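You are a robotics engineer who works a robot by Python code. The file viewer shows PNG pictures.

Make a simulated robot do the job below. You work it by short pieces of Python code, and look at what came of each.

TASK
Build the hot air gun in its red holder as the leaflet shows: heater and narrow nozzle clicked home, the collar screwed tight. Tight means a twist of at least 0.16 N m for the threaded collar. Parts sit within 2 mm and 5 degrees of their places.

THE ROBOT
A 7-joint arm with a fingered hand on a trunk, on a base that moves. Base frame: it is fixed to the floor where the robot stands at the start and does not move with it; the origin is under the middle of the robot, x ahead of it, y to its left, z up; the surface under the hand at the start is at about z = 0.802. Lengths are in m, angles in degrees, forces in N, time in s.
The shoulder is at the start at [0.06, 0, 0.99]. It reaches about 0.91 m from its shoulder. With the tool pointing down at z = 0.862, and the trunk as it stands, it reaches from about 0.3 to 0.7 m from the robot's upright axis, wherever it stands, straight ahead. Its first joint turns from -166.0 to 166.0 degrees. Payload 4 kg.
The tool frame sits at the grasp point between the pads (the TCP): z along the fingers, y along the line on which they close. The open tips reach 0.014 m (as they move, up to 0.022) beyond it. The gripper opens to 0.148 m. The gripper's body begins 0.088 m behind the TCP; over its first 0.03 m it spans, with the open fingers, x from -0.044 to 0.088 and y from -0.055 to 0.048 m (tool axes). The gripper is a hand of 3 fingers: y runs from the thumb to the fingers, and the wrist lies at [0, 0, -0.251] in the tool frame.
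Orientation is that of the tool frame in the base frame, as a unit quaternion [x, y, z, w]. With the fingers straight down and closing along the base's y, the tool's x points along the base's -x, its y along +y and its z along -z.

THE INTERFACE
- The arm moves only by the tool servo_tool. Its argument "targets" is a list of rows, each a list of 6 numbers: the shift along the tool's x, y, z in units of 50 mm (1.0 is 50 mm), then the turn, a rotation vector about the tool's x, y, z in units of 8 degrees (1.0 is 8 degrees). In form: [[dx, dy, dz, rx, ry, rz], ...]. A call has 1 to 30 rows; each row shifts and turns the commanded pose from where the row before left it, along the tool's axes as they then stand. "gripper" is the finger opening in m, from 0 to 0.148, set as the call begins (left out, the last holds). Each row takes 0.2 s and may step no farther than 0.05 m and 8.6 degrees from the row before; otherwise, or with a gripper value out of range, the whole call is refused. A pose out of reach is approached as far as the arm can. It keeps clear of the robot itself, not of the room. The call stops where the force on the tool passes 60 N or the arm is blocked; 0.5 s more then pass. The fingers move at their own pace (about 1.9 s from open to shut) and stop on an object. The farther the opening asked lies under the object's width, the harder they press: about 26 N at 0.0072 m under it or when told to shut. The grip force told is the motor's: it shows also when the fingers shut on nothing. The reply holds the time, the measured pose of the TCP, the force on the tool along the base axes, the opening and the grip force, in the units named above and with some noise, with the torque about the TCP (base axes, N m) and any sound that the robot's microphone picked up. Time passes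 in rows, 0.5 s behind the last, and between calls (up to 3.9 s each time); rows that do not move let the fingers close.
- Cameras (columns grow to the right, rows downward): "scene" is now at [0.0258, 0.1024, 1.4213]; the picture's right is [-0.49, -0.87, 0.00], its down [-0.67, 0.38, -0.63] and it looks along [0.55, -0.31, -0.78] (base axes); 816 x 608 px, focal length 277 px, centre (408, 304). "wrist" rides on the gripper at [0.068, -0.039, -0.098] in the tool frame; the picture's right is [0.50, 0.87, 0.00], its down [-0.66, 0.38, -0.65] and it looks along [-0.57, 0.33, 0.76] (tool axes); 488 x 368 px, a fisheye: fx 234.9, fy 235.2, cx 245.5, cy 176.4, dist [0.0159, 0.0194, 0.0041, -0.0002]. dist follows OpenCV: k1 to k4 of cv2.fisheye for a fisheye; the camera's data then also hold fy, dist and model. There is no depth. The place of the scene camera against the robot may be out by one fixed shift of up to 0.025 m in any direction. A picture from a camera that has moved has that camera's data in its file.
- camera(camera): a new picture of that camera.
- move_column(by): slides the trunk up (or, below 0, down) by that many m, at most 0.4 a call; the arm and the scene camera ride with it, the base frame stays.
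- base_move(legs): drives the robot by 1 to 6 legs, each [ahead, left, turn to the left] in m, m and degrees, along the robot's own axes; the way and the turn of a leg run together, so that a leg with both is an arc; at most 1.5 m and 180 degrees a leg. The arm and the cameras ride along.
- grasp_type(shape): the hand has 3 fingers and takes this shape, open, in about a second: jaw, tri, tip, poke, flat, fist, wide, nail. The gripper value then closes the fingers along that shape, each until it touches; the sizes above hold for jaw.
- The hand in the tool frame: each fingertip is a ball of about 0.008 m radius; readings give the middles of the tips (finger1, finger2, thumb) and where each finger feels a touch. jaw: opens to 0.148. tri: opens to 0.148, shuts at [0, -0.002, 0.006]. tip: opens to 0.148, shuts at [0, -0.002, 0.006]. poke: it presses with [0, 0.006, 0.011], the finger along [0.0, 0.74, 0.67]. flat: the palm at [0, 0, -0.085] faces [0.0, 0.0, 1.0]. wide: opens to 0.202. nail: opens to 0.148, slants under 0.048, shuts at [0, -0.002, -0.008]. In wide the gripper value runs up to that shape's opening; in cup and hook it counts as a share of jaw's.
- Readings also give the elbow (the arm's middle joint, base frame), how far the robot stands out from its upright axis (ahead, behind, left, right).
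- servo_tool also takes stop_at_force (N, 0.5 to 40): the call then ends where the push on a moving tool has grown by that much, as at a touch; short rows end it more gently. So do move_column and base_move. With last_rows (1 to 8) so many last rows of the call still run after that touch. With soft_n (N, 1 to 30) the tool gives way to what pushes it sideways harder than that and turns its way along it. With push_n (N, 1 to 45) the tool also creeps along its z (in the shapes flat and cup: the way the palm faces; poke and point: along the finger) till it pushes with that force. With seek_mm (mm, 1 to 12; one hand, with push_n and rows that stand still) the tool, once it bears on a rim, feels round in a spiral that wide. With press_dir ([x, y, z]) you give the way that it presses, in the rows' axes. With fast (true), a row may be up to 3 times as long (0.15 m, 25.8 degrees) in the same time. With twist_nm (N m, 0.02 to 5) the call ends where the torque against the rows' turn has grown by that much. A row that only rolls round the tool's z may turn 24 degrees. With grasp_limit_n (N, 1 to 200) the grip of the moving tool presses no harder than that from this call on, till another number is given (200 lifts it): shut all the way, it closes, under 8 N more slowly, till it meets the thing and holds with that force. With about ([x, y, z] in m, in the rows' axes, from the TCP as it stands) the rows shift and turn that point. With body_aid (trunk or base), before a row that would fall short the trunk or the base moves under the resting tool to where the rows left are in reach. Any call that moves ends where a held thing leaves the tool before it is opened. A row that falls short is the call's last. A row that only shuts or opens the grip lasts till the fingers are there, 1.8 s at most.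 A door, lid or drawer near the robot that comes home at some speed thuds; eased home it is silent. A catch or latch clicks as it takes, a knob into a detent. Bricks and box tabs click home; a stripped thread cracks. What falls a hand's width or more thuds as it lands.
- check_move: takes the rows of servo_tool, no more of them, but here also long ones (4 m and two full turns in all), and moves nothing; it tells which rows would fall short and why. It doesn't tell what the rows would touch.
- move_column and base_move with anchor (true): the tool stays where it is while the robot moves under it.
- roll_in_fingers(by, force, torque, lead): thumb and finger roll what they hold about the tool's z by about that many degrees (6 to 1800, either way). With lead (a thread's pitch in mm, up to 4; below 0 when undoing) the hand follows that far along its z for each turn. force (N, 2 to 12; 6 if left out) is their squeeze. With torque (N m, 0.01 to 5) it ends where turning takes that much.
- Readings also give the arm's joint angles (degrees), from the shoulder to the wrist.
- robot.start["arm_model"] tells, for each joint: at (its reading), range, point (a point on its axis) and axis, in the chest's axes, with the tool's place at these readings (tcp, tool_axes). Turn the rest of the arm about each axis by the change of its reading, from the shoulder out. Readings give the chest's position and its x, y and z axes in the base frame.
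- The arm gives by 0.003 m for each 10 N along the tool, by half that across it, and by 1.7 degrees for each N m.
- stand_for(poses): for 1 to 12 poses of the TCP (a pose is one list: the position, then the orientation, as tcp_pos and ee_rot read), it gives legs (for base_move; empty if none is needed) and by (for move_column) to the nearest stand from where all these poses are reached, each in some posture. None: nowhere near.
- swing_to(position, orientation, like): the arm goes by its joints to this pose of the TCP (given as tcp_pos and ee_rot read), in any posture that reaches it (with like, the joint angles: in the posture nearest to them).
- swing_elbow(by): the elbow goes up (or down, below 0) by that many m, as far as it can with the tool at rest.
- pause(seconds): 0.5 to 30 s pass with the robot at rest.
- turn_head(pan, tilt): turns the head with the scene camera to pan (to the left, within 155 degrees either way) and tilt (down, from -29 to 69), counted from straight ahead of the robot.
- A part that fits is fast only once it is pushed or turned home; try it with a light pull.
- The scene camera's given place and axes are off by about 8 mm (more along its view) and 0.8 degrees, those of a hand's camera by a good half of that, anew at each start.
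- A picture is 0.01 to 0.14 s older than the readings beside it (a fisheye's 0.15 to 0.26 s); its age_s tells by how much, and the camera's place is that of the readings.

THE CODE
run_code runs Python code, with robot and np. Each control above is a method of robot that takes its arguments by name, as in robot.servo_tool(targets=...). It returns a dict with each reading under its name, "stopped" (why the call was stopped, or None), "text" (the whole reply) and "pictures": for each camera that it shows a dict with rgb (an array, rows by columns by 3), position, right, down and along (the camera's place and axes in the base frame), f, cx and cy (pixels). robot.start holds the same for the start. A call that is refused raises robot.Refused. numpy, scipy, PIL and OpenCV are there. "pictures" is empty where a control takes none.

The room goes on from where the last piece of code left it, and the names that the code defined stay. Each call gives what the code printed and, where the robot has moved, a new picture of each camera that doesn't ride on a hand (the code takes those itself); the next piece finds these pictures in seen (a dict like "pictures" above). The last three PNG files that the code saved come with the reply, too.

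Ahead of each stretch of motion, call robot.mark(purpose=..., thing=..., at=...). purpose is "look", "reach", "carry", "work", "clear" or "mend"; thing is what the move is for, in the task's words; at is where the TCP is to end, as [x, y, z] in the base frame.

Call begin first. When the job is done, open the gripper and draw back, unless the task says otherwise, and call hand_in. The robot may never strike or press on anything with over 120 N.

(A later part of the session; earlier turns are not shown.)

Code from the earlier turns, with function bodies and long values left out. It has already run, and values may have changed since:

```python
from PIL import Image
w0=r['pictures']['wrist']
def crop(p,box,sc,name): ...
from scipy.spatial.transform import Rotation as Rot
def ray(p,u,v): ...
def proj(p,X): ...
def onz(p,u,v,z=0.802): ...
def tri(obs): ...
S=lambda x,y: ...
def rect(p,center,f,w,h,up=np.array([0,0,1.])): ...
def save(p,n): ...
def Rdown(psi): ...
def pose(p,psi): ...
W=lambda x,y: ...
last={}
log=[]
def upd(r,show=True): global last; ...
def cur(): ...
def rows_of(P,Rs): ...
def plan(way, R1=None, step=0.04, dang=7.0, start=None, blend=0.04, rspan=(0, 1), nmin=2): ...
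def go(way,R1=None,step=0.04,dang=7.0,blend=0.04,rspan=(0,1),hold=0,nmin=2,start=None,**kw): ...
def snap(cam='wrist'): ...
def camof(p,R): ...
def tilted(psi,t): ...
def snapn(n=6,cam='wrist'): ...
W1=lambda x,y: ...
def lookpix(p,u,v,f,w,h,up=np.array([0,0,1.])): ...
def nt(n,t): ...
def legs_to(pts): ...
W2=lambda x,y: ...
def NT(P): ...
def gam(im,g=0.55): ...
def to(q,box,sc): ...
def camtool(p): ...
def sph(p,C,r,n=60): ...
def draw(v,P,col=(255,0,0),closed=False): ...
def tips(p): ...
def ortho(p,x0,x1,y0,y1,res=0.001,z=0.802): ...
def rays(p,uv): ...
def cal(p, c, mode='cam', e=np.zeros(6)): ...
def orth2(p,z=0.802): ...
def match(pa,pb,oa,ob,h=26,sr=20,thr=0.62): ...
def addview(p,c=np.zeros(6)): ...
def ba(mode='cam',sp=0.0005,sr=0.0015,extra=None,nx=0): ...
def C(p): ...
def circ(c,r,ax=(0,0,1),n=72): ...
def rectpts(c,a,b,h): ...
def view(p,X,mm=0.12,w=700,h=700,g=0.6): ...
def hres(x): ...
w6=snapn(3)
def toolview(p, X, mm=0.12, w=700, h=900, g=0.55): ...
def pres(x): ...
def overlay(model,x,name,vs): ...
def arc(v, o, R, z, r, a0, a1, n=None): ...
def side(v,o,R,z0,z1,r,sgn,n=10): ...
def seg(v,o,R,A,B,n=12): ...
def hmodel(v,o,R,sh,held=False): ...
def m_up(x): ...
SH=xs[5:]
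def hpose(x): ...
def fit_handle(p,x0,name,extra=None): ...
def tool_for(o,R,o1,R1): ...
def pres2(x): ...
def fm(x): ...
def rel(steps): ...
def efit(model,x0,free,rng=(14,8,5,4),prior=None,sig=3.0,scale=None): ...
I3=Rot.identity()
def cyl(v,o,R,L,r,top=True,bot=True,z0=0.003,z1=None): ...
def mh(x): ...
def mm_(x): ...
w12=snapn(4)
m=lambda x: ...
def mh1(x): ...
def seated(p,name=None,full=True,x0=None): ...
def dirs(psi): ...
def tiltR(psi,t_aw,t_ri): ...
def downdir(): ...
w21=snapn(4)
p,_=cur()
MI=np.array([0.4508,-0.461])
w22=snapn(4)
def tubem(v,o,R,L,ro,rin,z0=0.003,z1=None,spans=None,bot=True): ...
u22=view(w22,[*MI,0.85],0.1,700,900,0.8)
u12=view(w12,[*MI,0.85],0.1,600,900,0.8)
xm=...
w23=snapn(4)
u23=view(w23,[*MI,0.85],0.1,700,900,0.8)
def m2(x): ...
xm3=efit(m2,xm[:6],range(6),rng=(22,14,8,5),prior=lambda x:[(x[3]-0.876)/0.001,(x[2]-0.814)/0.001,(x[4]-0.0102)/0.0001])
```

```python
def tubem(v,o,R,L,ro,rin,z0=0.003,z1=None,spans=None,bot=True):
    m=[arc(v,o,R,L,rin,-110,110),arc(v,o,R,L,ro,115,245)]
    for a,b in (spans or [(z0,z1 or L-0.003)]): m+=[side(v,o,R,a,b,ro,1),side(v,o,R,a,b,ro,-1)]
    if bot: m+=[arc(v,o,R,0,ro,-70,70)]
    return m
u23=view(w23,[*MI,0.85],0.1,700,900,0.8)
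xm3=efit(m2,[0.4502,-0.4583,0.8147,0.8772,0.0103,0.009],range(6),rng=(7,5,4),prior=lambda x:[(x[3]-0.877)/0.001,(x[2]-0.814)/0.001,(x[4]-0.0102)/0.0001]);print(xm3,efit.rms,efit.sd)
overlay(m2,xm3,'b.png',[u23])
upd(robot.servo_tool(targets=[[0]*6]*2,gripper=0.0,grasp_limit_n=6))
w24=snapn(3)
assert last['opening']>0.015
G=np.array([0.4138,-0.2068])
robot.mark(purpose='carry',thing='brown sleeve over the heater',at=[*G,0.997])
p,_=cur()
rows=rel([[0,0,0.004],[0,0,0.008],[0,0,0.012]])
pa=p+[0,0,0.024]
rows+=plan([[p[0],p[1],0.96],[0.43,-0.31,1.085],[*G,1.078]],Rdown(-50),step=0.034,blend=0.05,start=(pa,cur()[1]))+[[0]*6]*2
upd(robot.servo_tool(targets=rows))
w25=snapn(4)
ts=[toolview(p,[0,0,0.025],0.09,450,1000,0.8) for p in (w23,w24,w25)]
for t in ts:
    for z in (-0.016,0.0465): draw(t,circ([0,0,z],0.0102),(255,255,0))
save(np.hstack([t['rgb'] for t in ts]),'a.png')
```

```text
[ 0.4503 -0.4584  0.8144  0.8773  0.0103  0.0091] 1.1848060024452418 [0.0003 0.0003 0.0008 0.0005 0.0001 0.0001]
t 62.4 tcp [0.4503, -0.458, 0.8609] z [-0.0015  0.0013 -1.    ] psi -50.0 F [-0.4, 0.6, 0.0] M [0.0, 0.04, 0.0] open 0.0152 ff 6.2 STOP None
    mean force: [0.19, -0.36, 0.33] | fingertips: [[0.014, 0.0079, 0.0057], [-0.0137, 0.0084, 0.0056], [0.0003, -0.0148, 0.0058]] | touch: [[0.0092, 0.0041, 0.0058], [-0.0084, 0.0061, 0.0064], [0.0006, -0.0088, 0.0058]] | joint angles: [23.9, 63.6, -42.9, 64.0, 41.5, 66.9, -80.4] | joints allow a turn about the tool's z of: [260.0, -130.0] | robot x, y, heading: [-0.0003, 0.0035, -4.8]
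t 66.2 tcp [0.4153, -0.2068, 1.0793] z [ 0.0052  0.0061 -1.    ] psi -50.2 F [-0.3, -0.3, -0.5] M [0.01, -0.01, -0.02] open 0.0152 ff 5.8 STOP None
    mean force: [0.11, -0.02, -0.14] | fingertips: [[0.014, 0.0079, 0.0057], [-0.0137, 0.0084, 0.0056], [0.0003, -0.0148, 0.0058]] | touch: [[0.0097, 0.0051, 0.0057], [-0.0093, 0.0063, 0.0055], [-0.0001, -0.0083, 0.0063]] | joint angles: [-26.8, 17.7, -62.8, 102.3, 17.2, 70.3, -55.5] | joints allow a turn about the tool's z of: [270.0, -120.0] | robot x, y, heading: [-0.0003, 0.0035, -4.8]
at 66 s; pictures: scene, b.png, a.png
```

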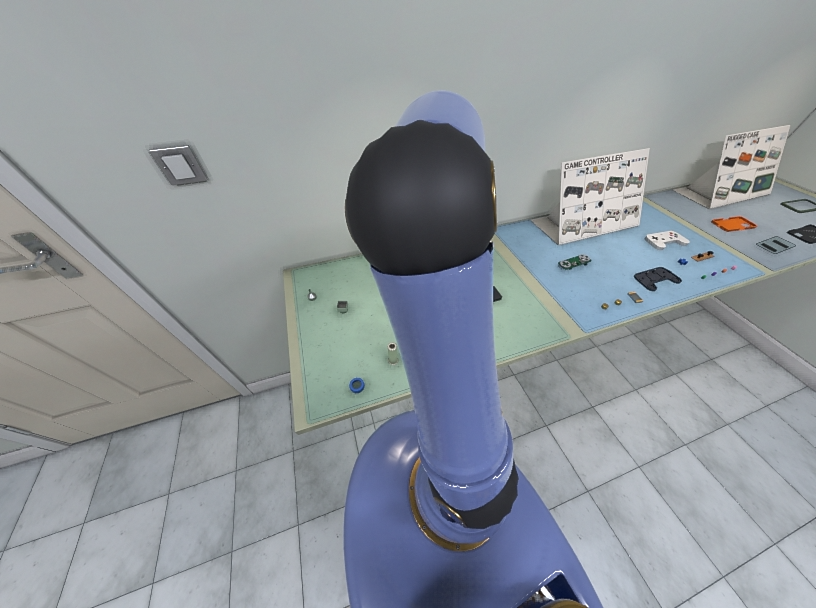

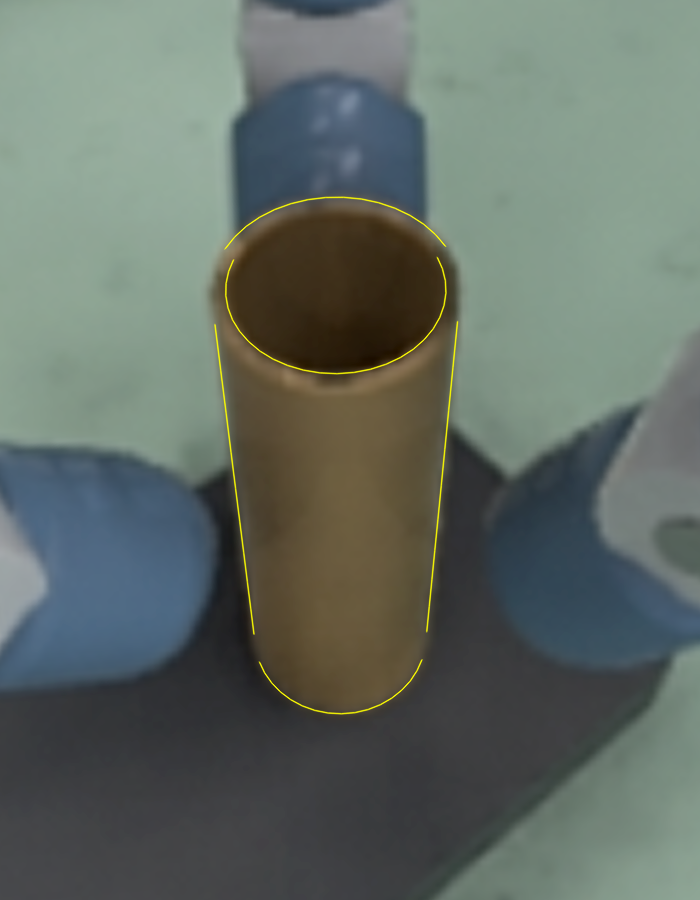

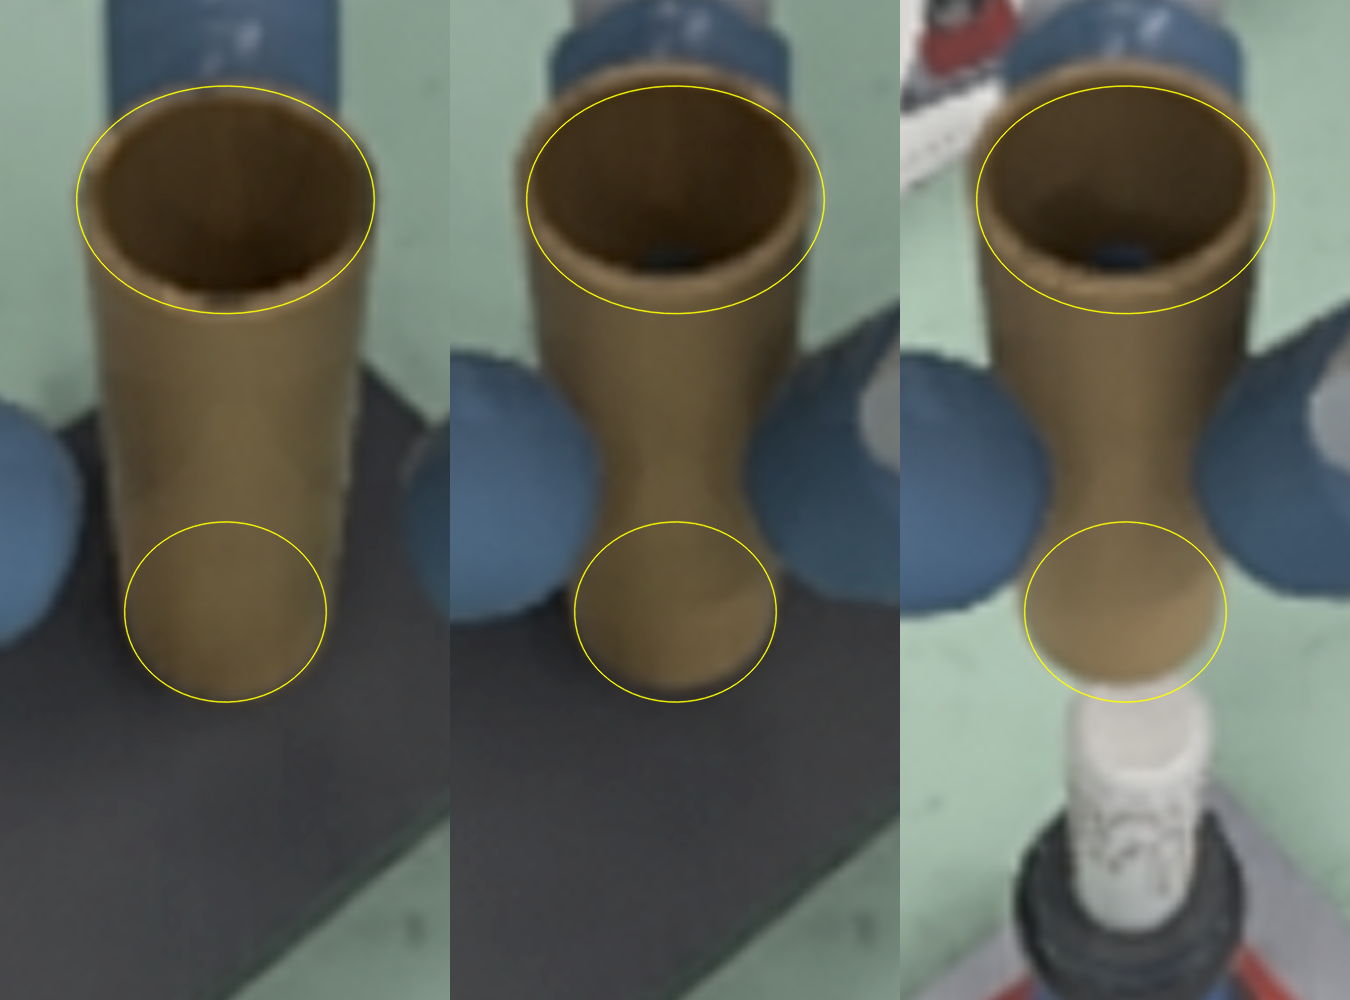

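```python
def ppose(x,zg):  # x: axis point at height zg above the part's lower end, tilts in deg
    R=Rot.from_rotvec([x[3],x[4],0],degrees=True); return np.array(x[:3])-R.apply([0,0,zg]),R
def describe(o,R,p):
    T=np.array(p['tcp_pos']); c=Rot.from_quat(p['ee_rot']).apply([-0.866,0.5,0]); aw,ri=dirs(np.degrees(np.arctan2(c[1],c[0])))
    ax=R.apply([0,0,1]); return 'end %s  end-tcp away %.1f right %.1f z %.1f mm; lower end leans away %.2f right %.2f deg'%(o,(o-T)@aw*1e3,(o-T)@ri*1e3,(o-T)[2]*1e3,-np.degrees(ax@aw),-np.degrees(ax@ri))
LM=0.0629
def fit_mica(p,name=None,x0=None):
    T=np.array(p['tcp_pos']);u=view(p,T+[0,0,-0.02],0.09,600,900,0.8);gc=tips(p).mean(0)
    m=lambda x:tubem(u,*ppose(x,0.04),LM,0.0103,0.0091,spans=[(0.048,0.06),(0.002,0.007)])
    x=efit(m,x0 if x0 is not None else [gc[0],gc[1],T[2]-0.0052,0,0],range(5),rng=(10,7,5,4),scale=[.001]*3+[1,1],prior=lambda x:[(x[0]-gc[0])/0.0006,(x[1]-gc[1])/0.0006,(x[2]-T[2]+0.0056)/0.001])
    print('mica',describe(*ppose(x,0.04),p),'rms %.2f'%efit.rms,efit.sd)
    if name: overlay(m,x,name,[u])
    return x
def fit_stack(p,name=None,x0=None,htop=True,hs=(0.14,0.185)):
    u=view(p,[*G,0.96],0.1,600,1000,0.6);L,rh,rt,zs,rs,zb1,zb0,rb,a,b,zf=SH
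    def m(x):
        R=Rot.from_rotvec([x[3],x[4],0],degrees=True);o=np.array(x[:3])-R.apply([0,0,0.17])
        mm=[arc(u,o,R,zs,rs,-100,-60),arc(u,o,R,zs,rs,60,100),arc(u,o,R,zb1,rb,-60,60),arc(u,o,R,zb0,rb,-45,45),arc(u,o,R,L,0.008,-70,70),side(u,o,R,hs[0],hs[1],x[5],1),side(u,o,R,hs[0],hs[1],x[5],-1)]
        if htop: mm+=[arc(u,o,R,x[6],0.0066,-70,70)]
        return mm
    x=efit(m,x0 if x0 is not None else [*G,0.982,0,0,0.0084,0.1975],range(7),rng=(20,12,8,5),scale=[.001]*3+[1,1,.001,.001],prior=lambda x:[(x[2]-0.982)/0.0015,x[3]/0.4,x[4]/0.4,(x[6]-0.1975)/0.001])
    R=Rot.from_rotvec([x[3],x[4],0],degrees=True);top=np.array(x[:3])+R.apply([0,0,x[6]-0.17])
    print('heater top',describe(top,R,p),x[5:],'rms %.2f'%efit.rms,efit.sd)
    if name: overlay(m,x,name,[u])
    return x,top
xmi=fit_mica(w25,'a.png');xst,top=fit_stack(w25,'b.png',[0.4135,-0.206,0.982,0,0,0.0084,0.1975])
```

```text
mica end [ 0.4169 -0.2072  1.0338]  end-tcp away 1.3 right -1.0 z -45.5 mm; lower end leans away 0.17 right -0.56 deg rms 1.42 [0.0002 0.0002 0.0003 0.1666 0.1512]
heater top end [ 0.4144 -0.2064  1.0079]  end-tcp away -0.9 right 0.4 z -71.4 mm; lower end leans away 0.33 right -0.52 deg [0.0085 0.1966] rms 1.66 [0.0003 0.0004 0.0013 0.1776 0.1667 0.0001 0.0007]
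at 66 s; pictures: a.png, b.png
```

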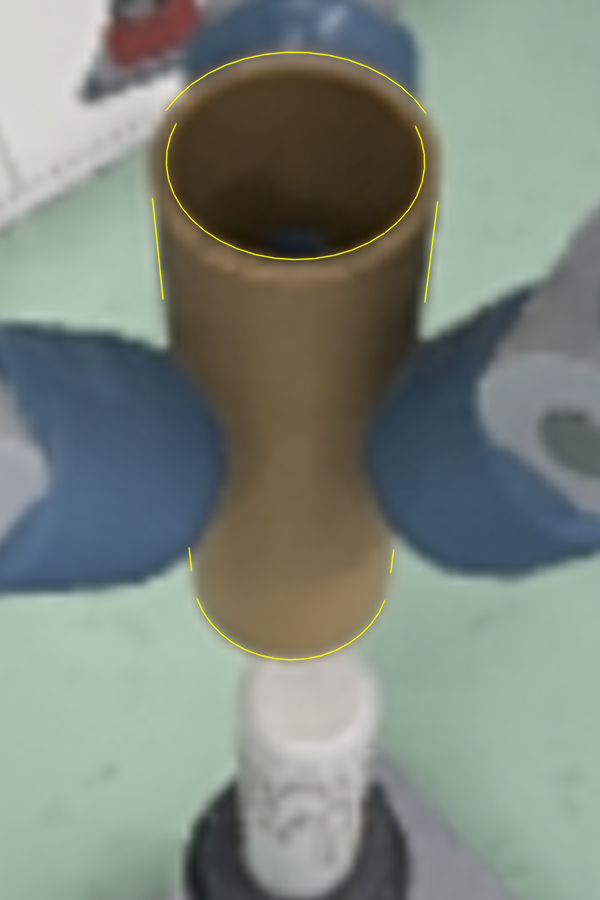

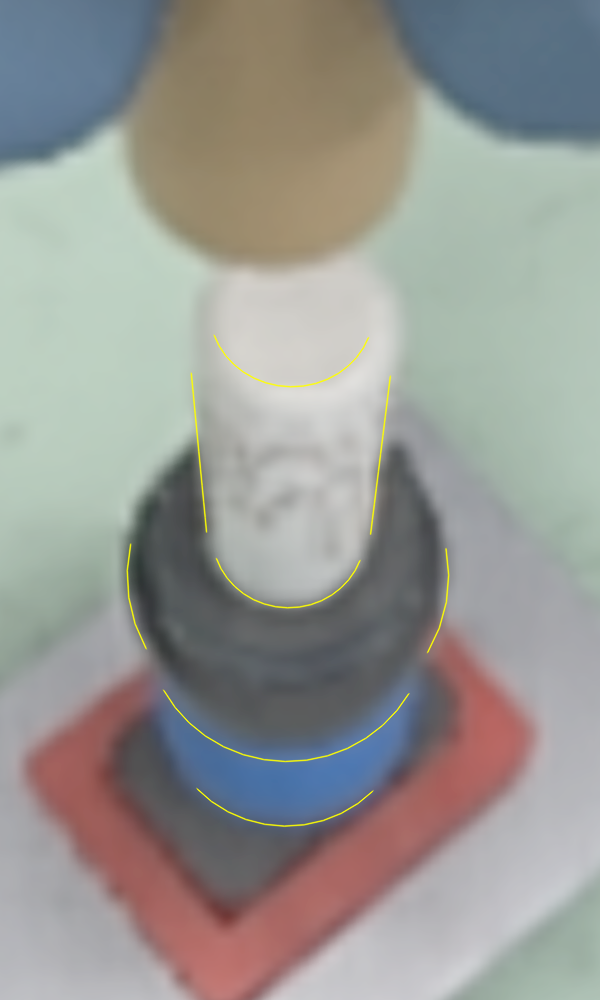

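```python
aw,ri=dirs(-50)
d=-0.0019*aw+0.0021*ri+[0,0,-0.021]
upd(robot.servo_tool(targets=rel([d*0.3,d*0.45,d*0.25,[0,0,0],[0,0,0]])))
w26=snapn(4)
xmi=fit_mica(w26);xst,top=fit_stack(w26,'b.png',xst,htop=False,hs=(0.14,0.18))
t=toolview(w26,[0,0,0.05],0.06,700,1000,0.8);save(t,'a.png')
```

```text
t 67.3 tcp [0.4109, -0.2065, 1.0571] z [ 0.0036  0.0074 -1.    ] psi -50.2 F [0.0, -0.6, 1.2] M [0.03, 0.0, 0.03] open 0.0152 ff 5.9 STOP None
    mean force: [0.07, 0.31, -0.32] | fingertips: [[0.014, 0.0079, 0.0057], [-0.0137, 0.0084, 0.0056], [0.0003, -0.0148, 0.0058]] | touch: [[0.0088, 0.0044, 0.006], [-0.0096, 0.0059, 0.006], [-0.0002, -0.009, 0.0059]] | joint angles: [-25.8, 18.5, -61.8, 105.3, 18.2, 66.8, -56.9] | joints allow a turn about the tool's z of: [270.0, -120.0] | robot x, y, heading: [-0.0003, 0.0035, -4.8]
mica end [ 0.4125 -0.2069  1.0116]  end-tcp away 1.3 right -0.9 z -45.5 mm; lower end leans away 0.09 right -0.56 deg rms 1.45 [0.0001 0.0002 0.0003 0.1642 0.1466]
heater top end [ 0.4128 -0.2055  1.0082]  end-tcp away 0.5 right -2.1 z -48.9 mm; lower end leans away 0.23 right 0.16 deg [0.0085 0.1975] rms 1.63 [0.0003 0.0004 0.0013 0.1918 0.1805 0.0001 0.001 ]
at 67 s; pictures: scene, b.png, a.png
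```

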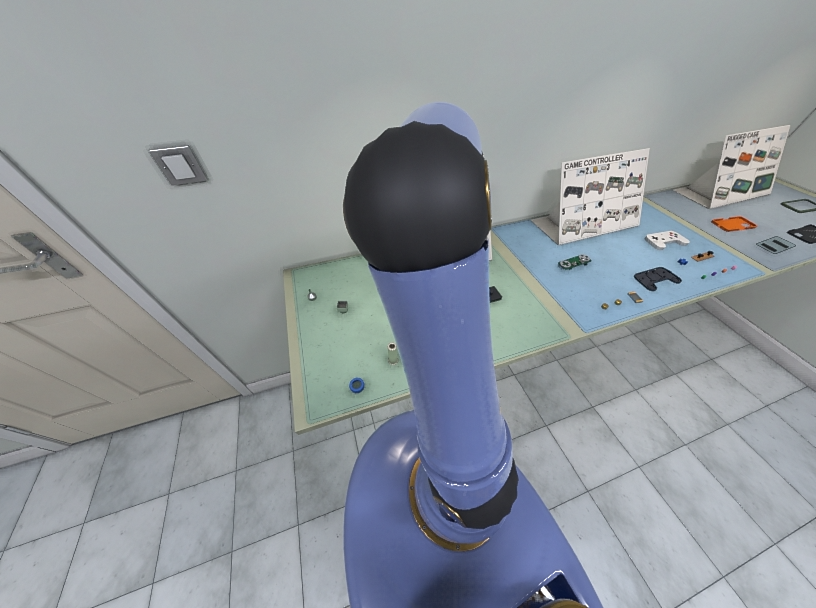

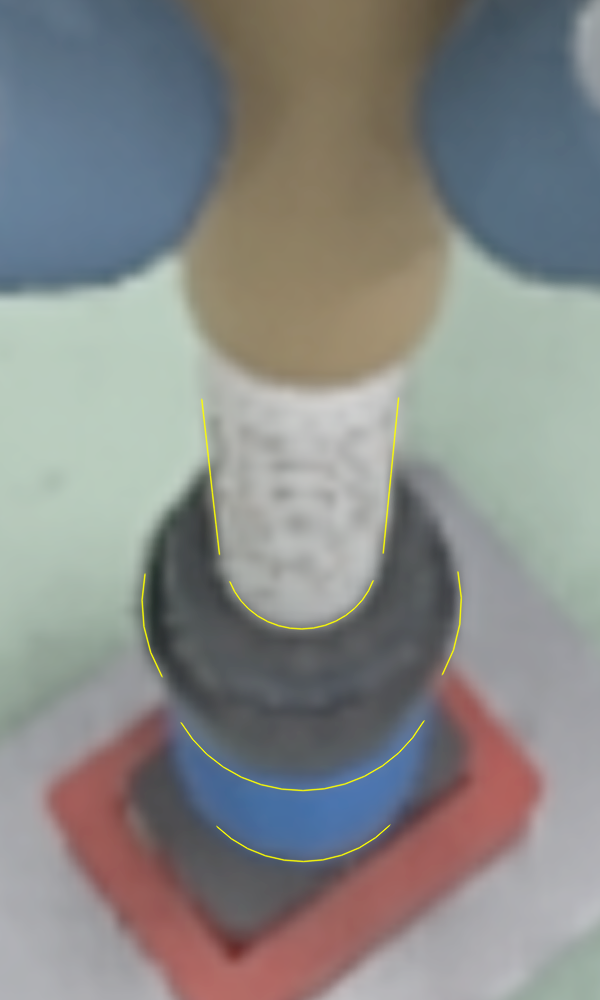

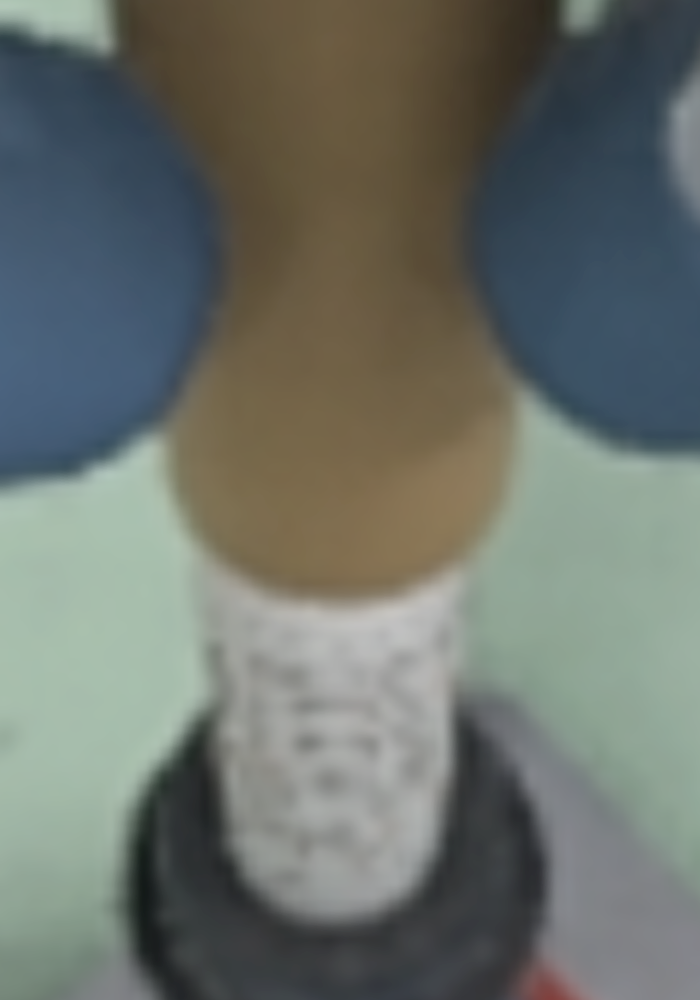

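```python
d=-0.0003*aw-0.0004*ri
rows=rel([d+[0,0,-0.002]]+[[0,0,-0.002]]*4+[[0,0,-0.005]]*10+[[0,0,-0.002]]*4)
upd(robot.servo_tool(targets=rows,stop_at_force=2.5))
w27=snapn(4)
t=toolview(w27,[0,0,0.03],0.08,700,1100,0.7);save(t,'a.png')
```

```text
t 71.8 tcp [0.4119, -0.2073, 0.9917] z [ 0.0036  0.0074 -1.    ] psi -50.2 F [0.3, 0.0, 1.3] M [0.0, 0.0, 0.01] open 0.0155 ff 6.2 STOP stopped in row 19: the force on the tool changed by as much as was asked; the commanded pose now lies on the row's line, as far along as the tool got
    fingertips: [[0.014, 0.0079, 0.0057], [-0.0137, 0.0084, 0.0056], [0.0003, -0.0148, 0.0058]] | touch: [[0.0091, 0.0046, 0.0058], [-0.0087, 0.0055, 0.0057], [0.0002, -0.0085, 0.0058]] | joint angles: [-21.6, 24.3, -57.7, 111.4, 24.9, 57.6, -62.4] | joints allow a turn about the tool's z of: [270.0, -120.0] | robot x, y, heading: [-0.0003, 0.0035, -4.8] | stopped in row 19: the force on the tool changed by as much as was asked; the commanded pose now lies on the row's line, as far along as the tool got
at 72 s; pictures: scene, a.png
```

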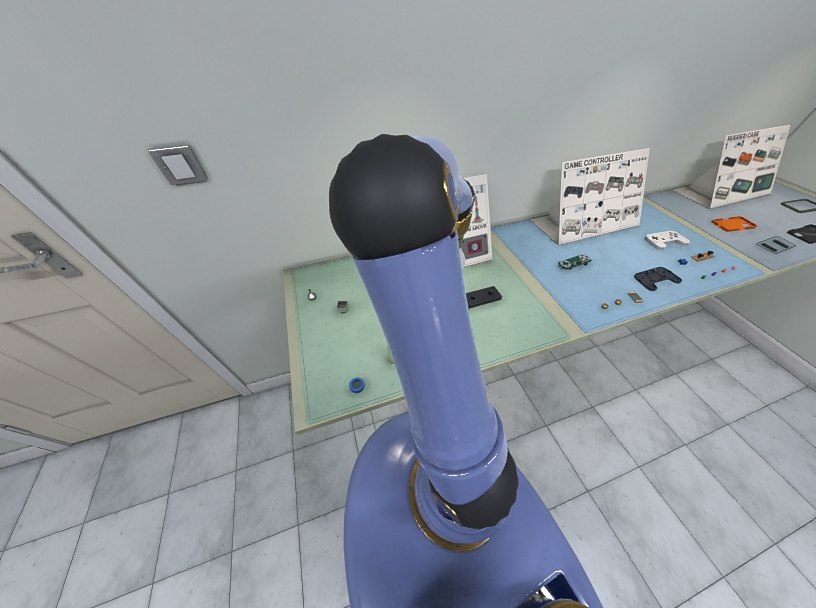

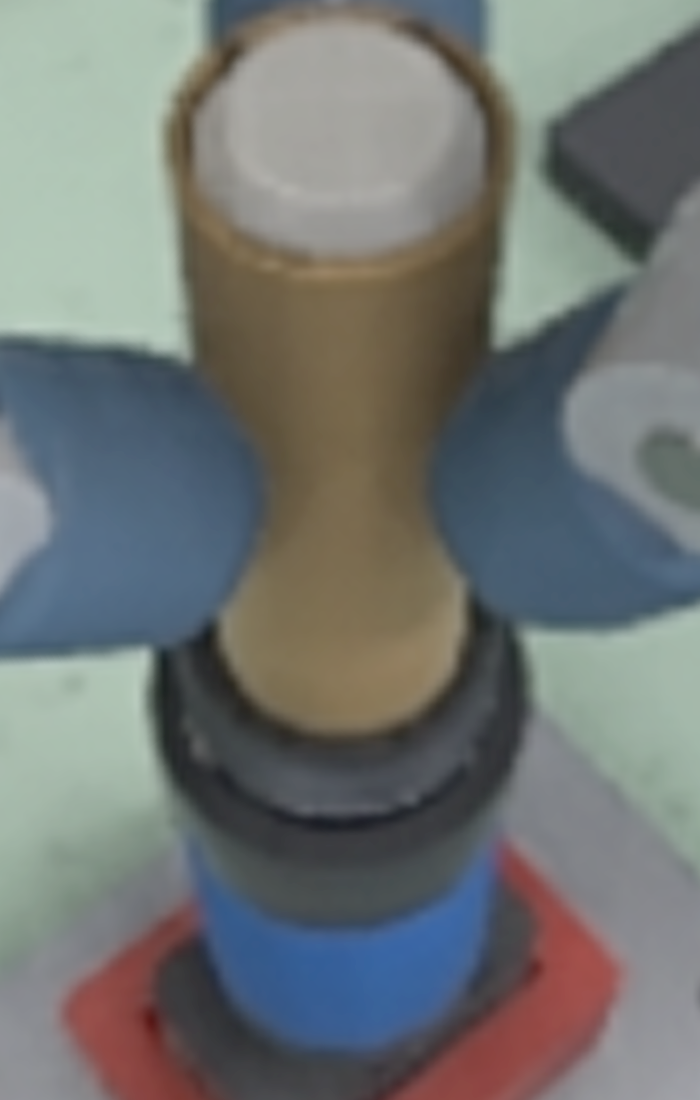

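```python
vt=view(w0,[0.399,-0.064,0.84],0.12,500,700,0.9);vco=view(w0,[0.379,0.052,0.81],0.12,500,700,0.7)
vt2=view(w6,[0.399,-0.064,0.84],0.2,400,700,0.9)
save(np.hstack([vt['rgb'],vco['rgb'],vt2['rgb']]),'a.png')
```

```text
at 72 s; pictures: a.png
```

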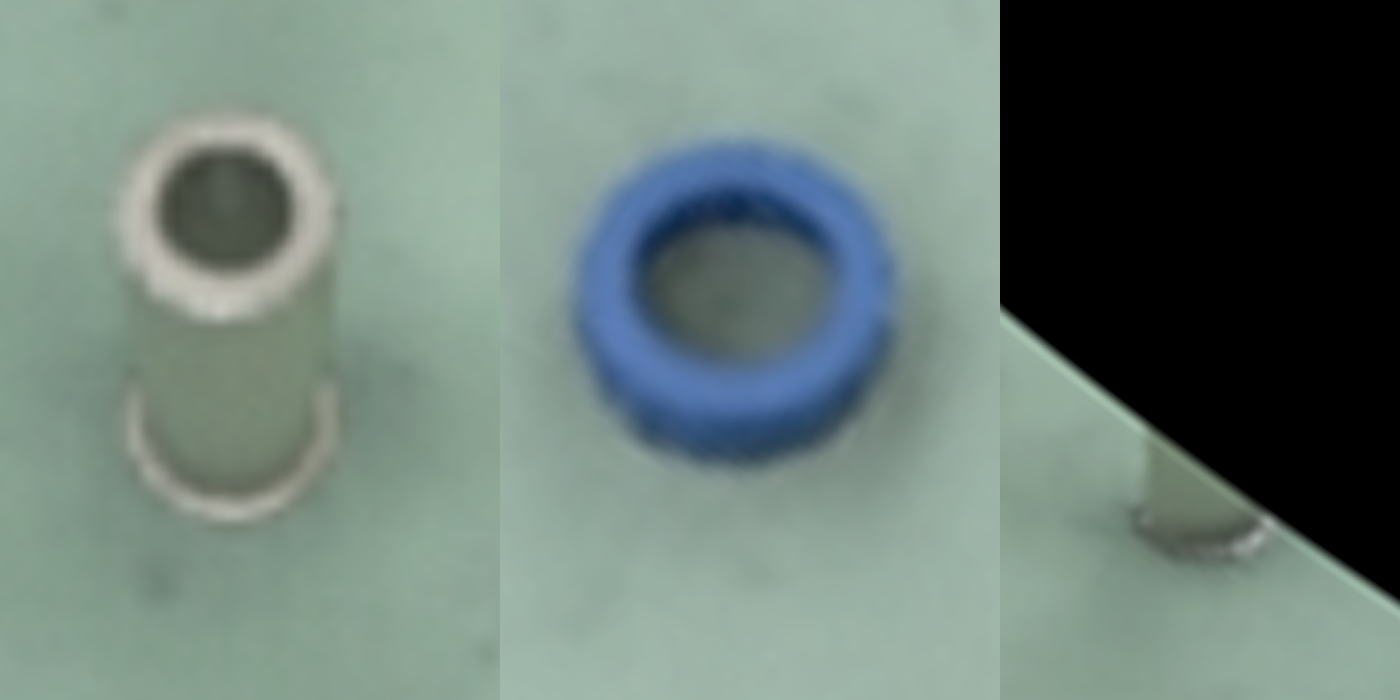

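```python
b=onz(vt,232,415,0.804);print(b,[onz(vt,226,210,z) for z in (0.87,0.875,0.88)],'collar',onz(vco,236,278,0.818))
TU=b[:2]
robot.mark(purpose='clear',thing='brown sleeve',at=[0.412,-0.207,1.045])
upd(robot.servo_tool(targets=[[0]*6],gripper=0.046))
w28=snapn(4)
p,_=cur()
robot.mark(purpose='reach',thing='steel tube',at=[*TU,0.86])
go([[p[0],p[1],1.055],[0.402,-0.09,1.04],[*TU,0.96],[*TU,0.91]],Rdown(-50),step=0.03,blend=0.035,hold=2)
w29=snapn(4)
crop(w29,(0,0,488,368),2,'b.png')
save(np.hstack([view(w28,[0.4136,-0.2064,0.95],0.12,600,1000,0.7)['rgb'],view(w29,[*TU,0.85],0.1,700,1000,0.9)['rgb']]),'a.png')
```

```text
[ 0.4004 -0.0604  0.804 ] [array([ 0.4031, -0.0587,  0.87  ]), array([ 0.4014, -0.0597,  0.875 ]), array([ 0.3996, -0.0607,  0.88  ])] collar [0.3795 0.0576 0.818 ]
t 73.1 tcp [0.412, -0.2072, 0.9916] z [ 0.0036  0.0074 -1.    ] psi -50.2 F [0.4, 0.8, 0.6] M [0.01, 0.0, 0.01] open 0.0444 ff 0.1 STOP None
    mean force: [-0.15, 0.18, 0.56] | fingertips: [[0.027, 0.0156, 0.0059], [-0.0276, 0.016, 0.0056], [0.0006, -0.0315, 0.0064]] | joint angles: [-21.6, 24.3, -57.7, 111.4, 24.9, 57.6, -62.4] | joints allow a turn about the tool's z of: [270.0, -120.0] | robot x, y, heading: [-0.0003, 0.0035, -4.8]
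t 76.2 tcp [0.4028, -0.0605, 0.9091] z [ 0.0031 -0.0026 -1.    ] psi -50.2 F [-0.9, 0.9, -0.4] M [-0.03, -0.02, 0.01] open 0.0446 ff 0.2 STOP None
    mean force: [0.32, 0.05, -0.15] | fingertips: [[0.027, 0.0156, 0.0059], [-0.0275, 0.0161, 0.0058], [0.0006, -0.0315, 0.0064]] | joint angles: [-39.7, 23.2, -50.3, 129.2, 28.4, 38.8, -45.7] | joints allow a turn about the tool's z of: [250.0, -210.0] | robot x, y, heading: [-0.0003, 0.0035, -4.8]
at 77 s; pictures: scene, b.png, a.png
```

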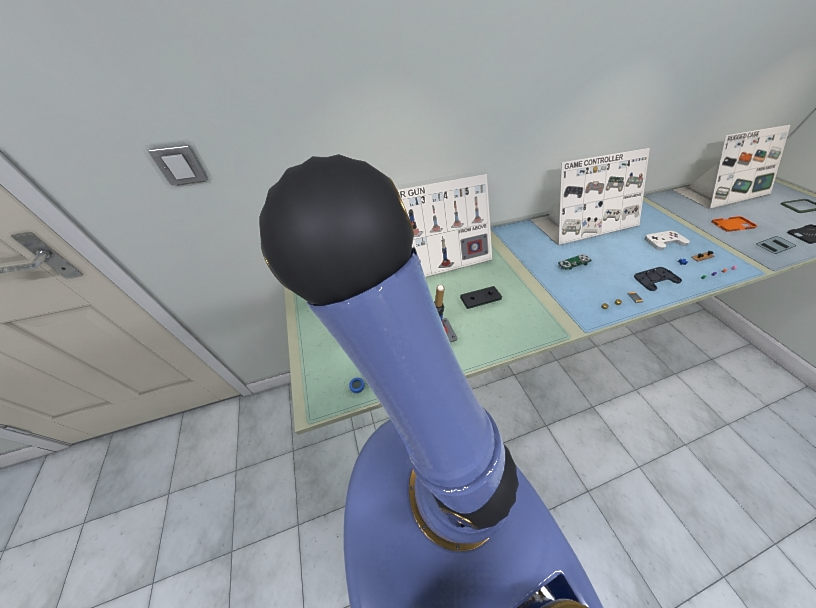

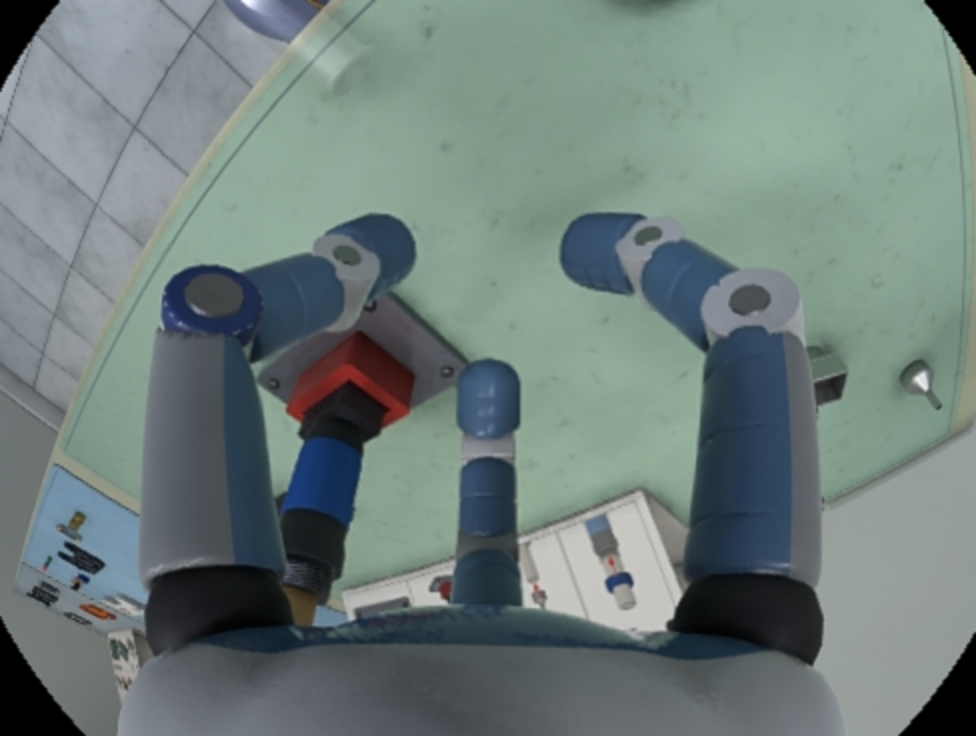

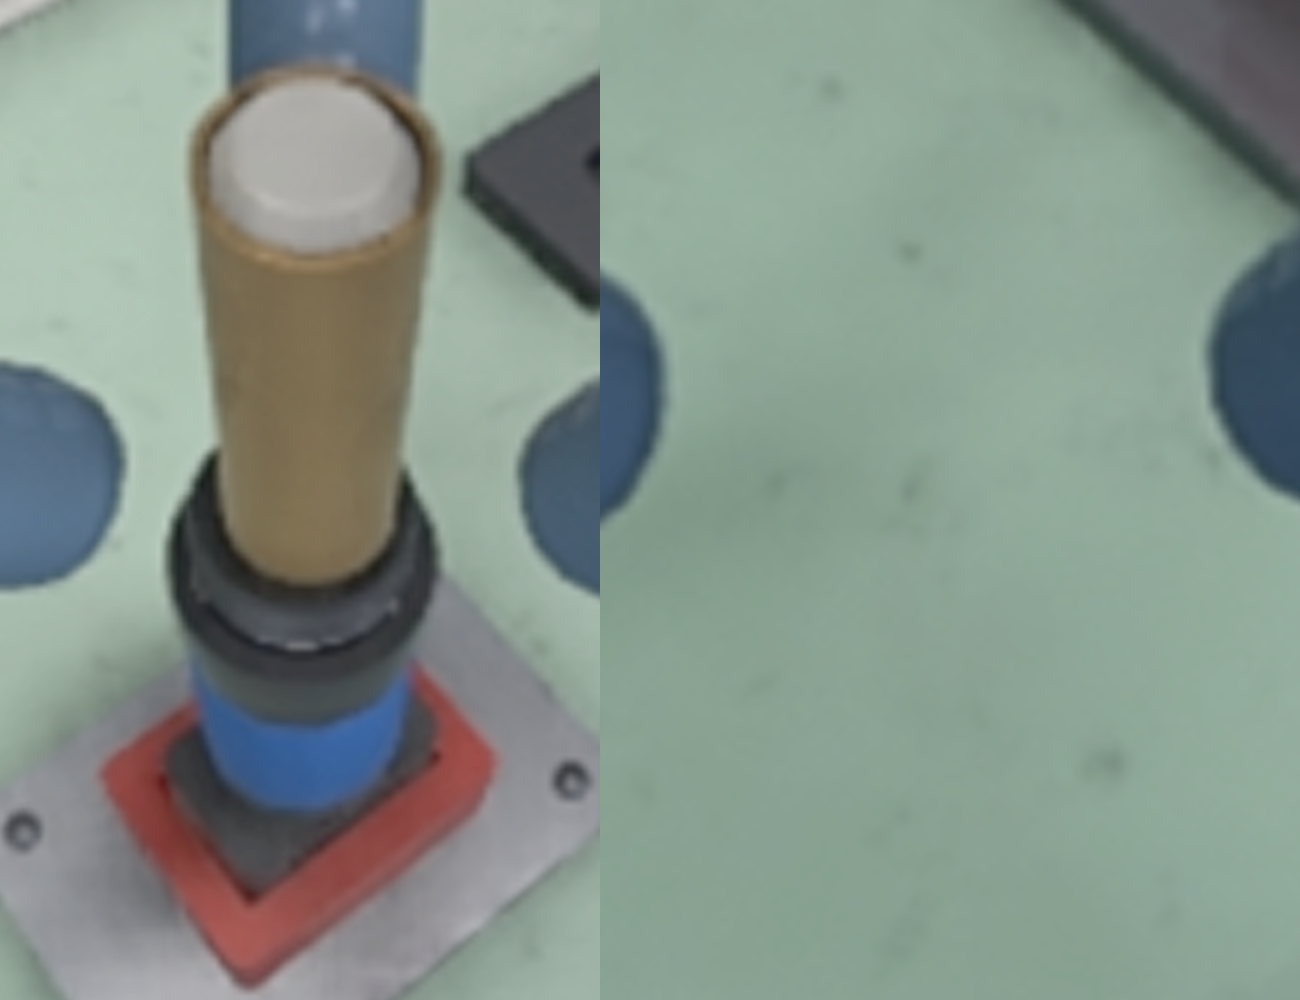

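```python
r=robot.camera(camera='wrist');wa=r['pictures']['wrist'];print(r['text'],wa['position'],wa['age_s'])
r=robot.camera(camera='scene');sa=r['pictures']['scene']
crop(wa,(0,0,488,368),2.5,'a.png');crop(sa,(260,240,620,500),3.5,'b.png')
print(log[-1]['text'])
```

```text
taken [ 0.3512 -0.0006  1.0073] 0.172
clock: 76.2
tcp_pos: [0.4028, -0.0605, 0.9091]
ee_rot: [0.644, 0.765, 0.0, 0.002]
wrist_force: [-0.9, 0.9, -0.4]
mean force: [0.32, 0.05, -0.15]
moment: [-0.03, -0.02, 0.01]
opening: 0.0446
finger_force: 0.2
shape: jaw
fingertips: [[0.027, 0.0156, 0.0059], [-0.0275, 0.0161, 0.0058], [0.0006, -0.0315, 0.0064]]
joint angles: [-39.7, 23.2, -50.3, 129.2, 28.4, 38.8, -45.7]
elbow: [0.2045, 0.0633, 1.3891]
joints allow a turn about the tool's z of: [250.0, -210.0]
trunk travel left (down, up): [-0.524, 0.066]
robot x, y, heading: [-0.0003, 0.0035, -4.8]
stands out: [0.459, 0.288, 0.308, 0.273]
chest position: [0.0029, 0.0006, 1.0902]
chest axes: [[0.9964, -0.0851, -0.0001], [0.0851, 0.9964, -0.0001], [0.0001, 0.0001, 1.0]]
head pan, tilt: [-25.0, 50.0]
at 77 s; pictures: a.png, b.png
```

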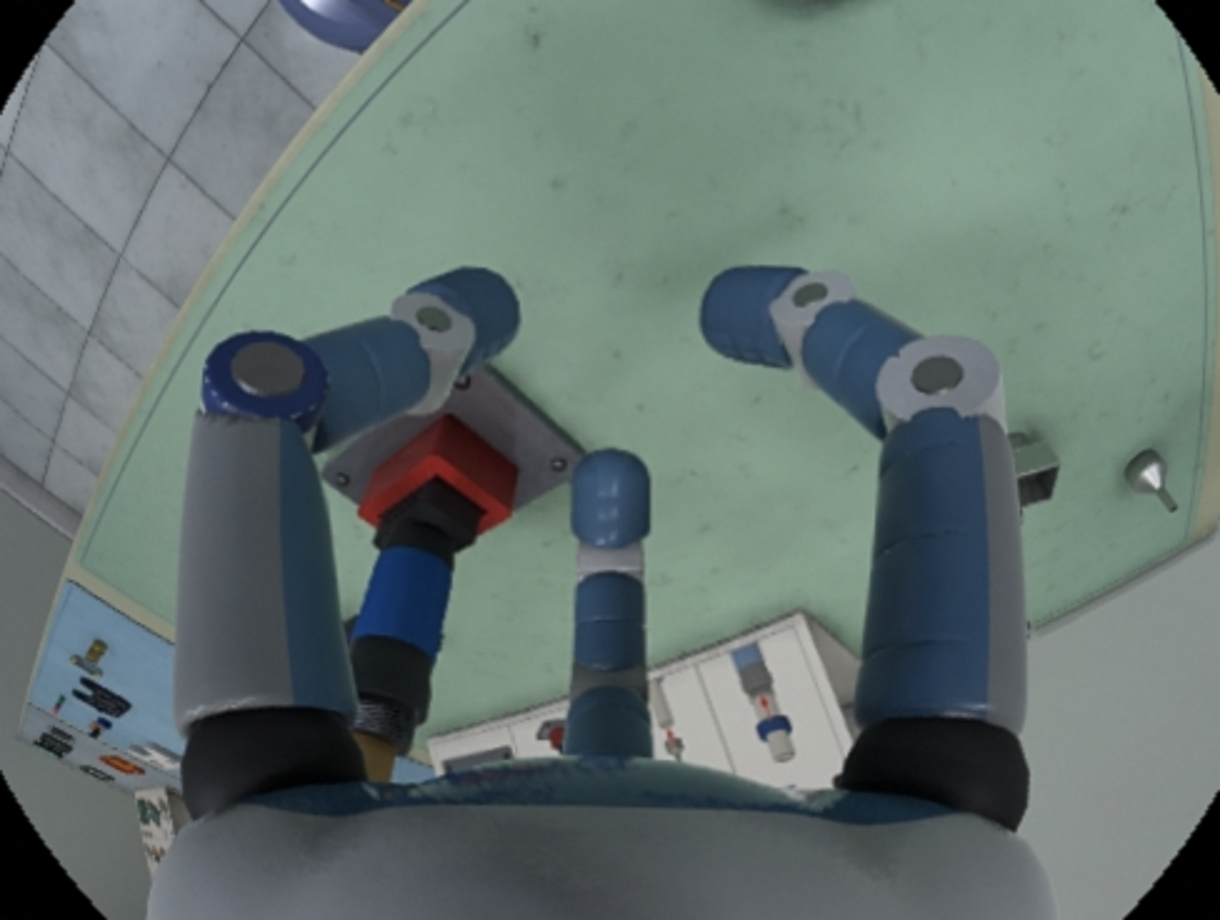

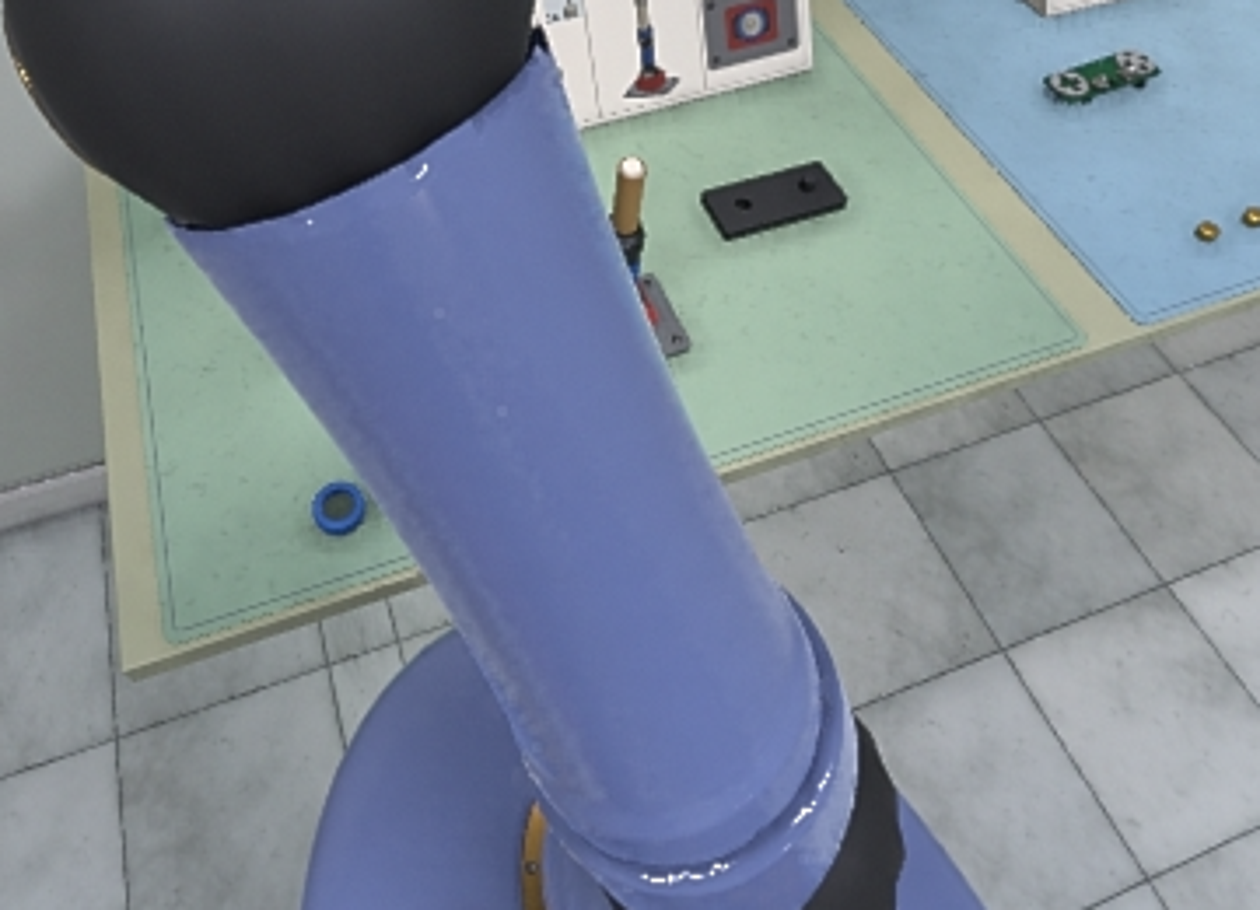

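```python
cw=C(w29)
print('ghost',[onz(cw,u/2,v/2,0.815) for u,v in [(300,45),(355,75),(335,60)]])
sa=snapn(3,'scene')
crop(sa,(440,330,816,608),3.5,'a.png');crop(sa,(0,330,440,608),3,'b.png')
a=np.array(Image.fromarray(w29['rgb']).crop((100,0,240,80)).resize((980,560),Image.BICUBIC)).astype(float)
b=np.array(Image.fromarray(wa['rgb']).crop((100,0,240,80)).resize((980,560),Image.BICUBIC)).astype(float)
b*=a.mean()/b.mean()
save(np.clip(np.vstack([a,b+4*(a-b)]),0,255).astype(np.uint8),'c.png')
for p in (w27,w28): print(proj(C(p),[[*TU,0.802],[*TU,0.878]]))
```

```text
ghost [array([ 0.3012, -0.0578,  0.815 ]), array([ 0.3278, -0.0555,  0.815 ]), array([ 0.3173, -0.055 ,  0.815 ])]
[[321.3889 -26.6344]
 [347.4741 -35.4474]]
[[321.2936 -26.6505]
 [347.3632 -35.479 ]]
at 77 s; pictures: a.png, b.png, c.png
```

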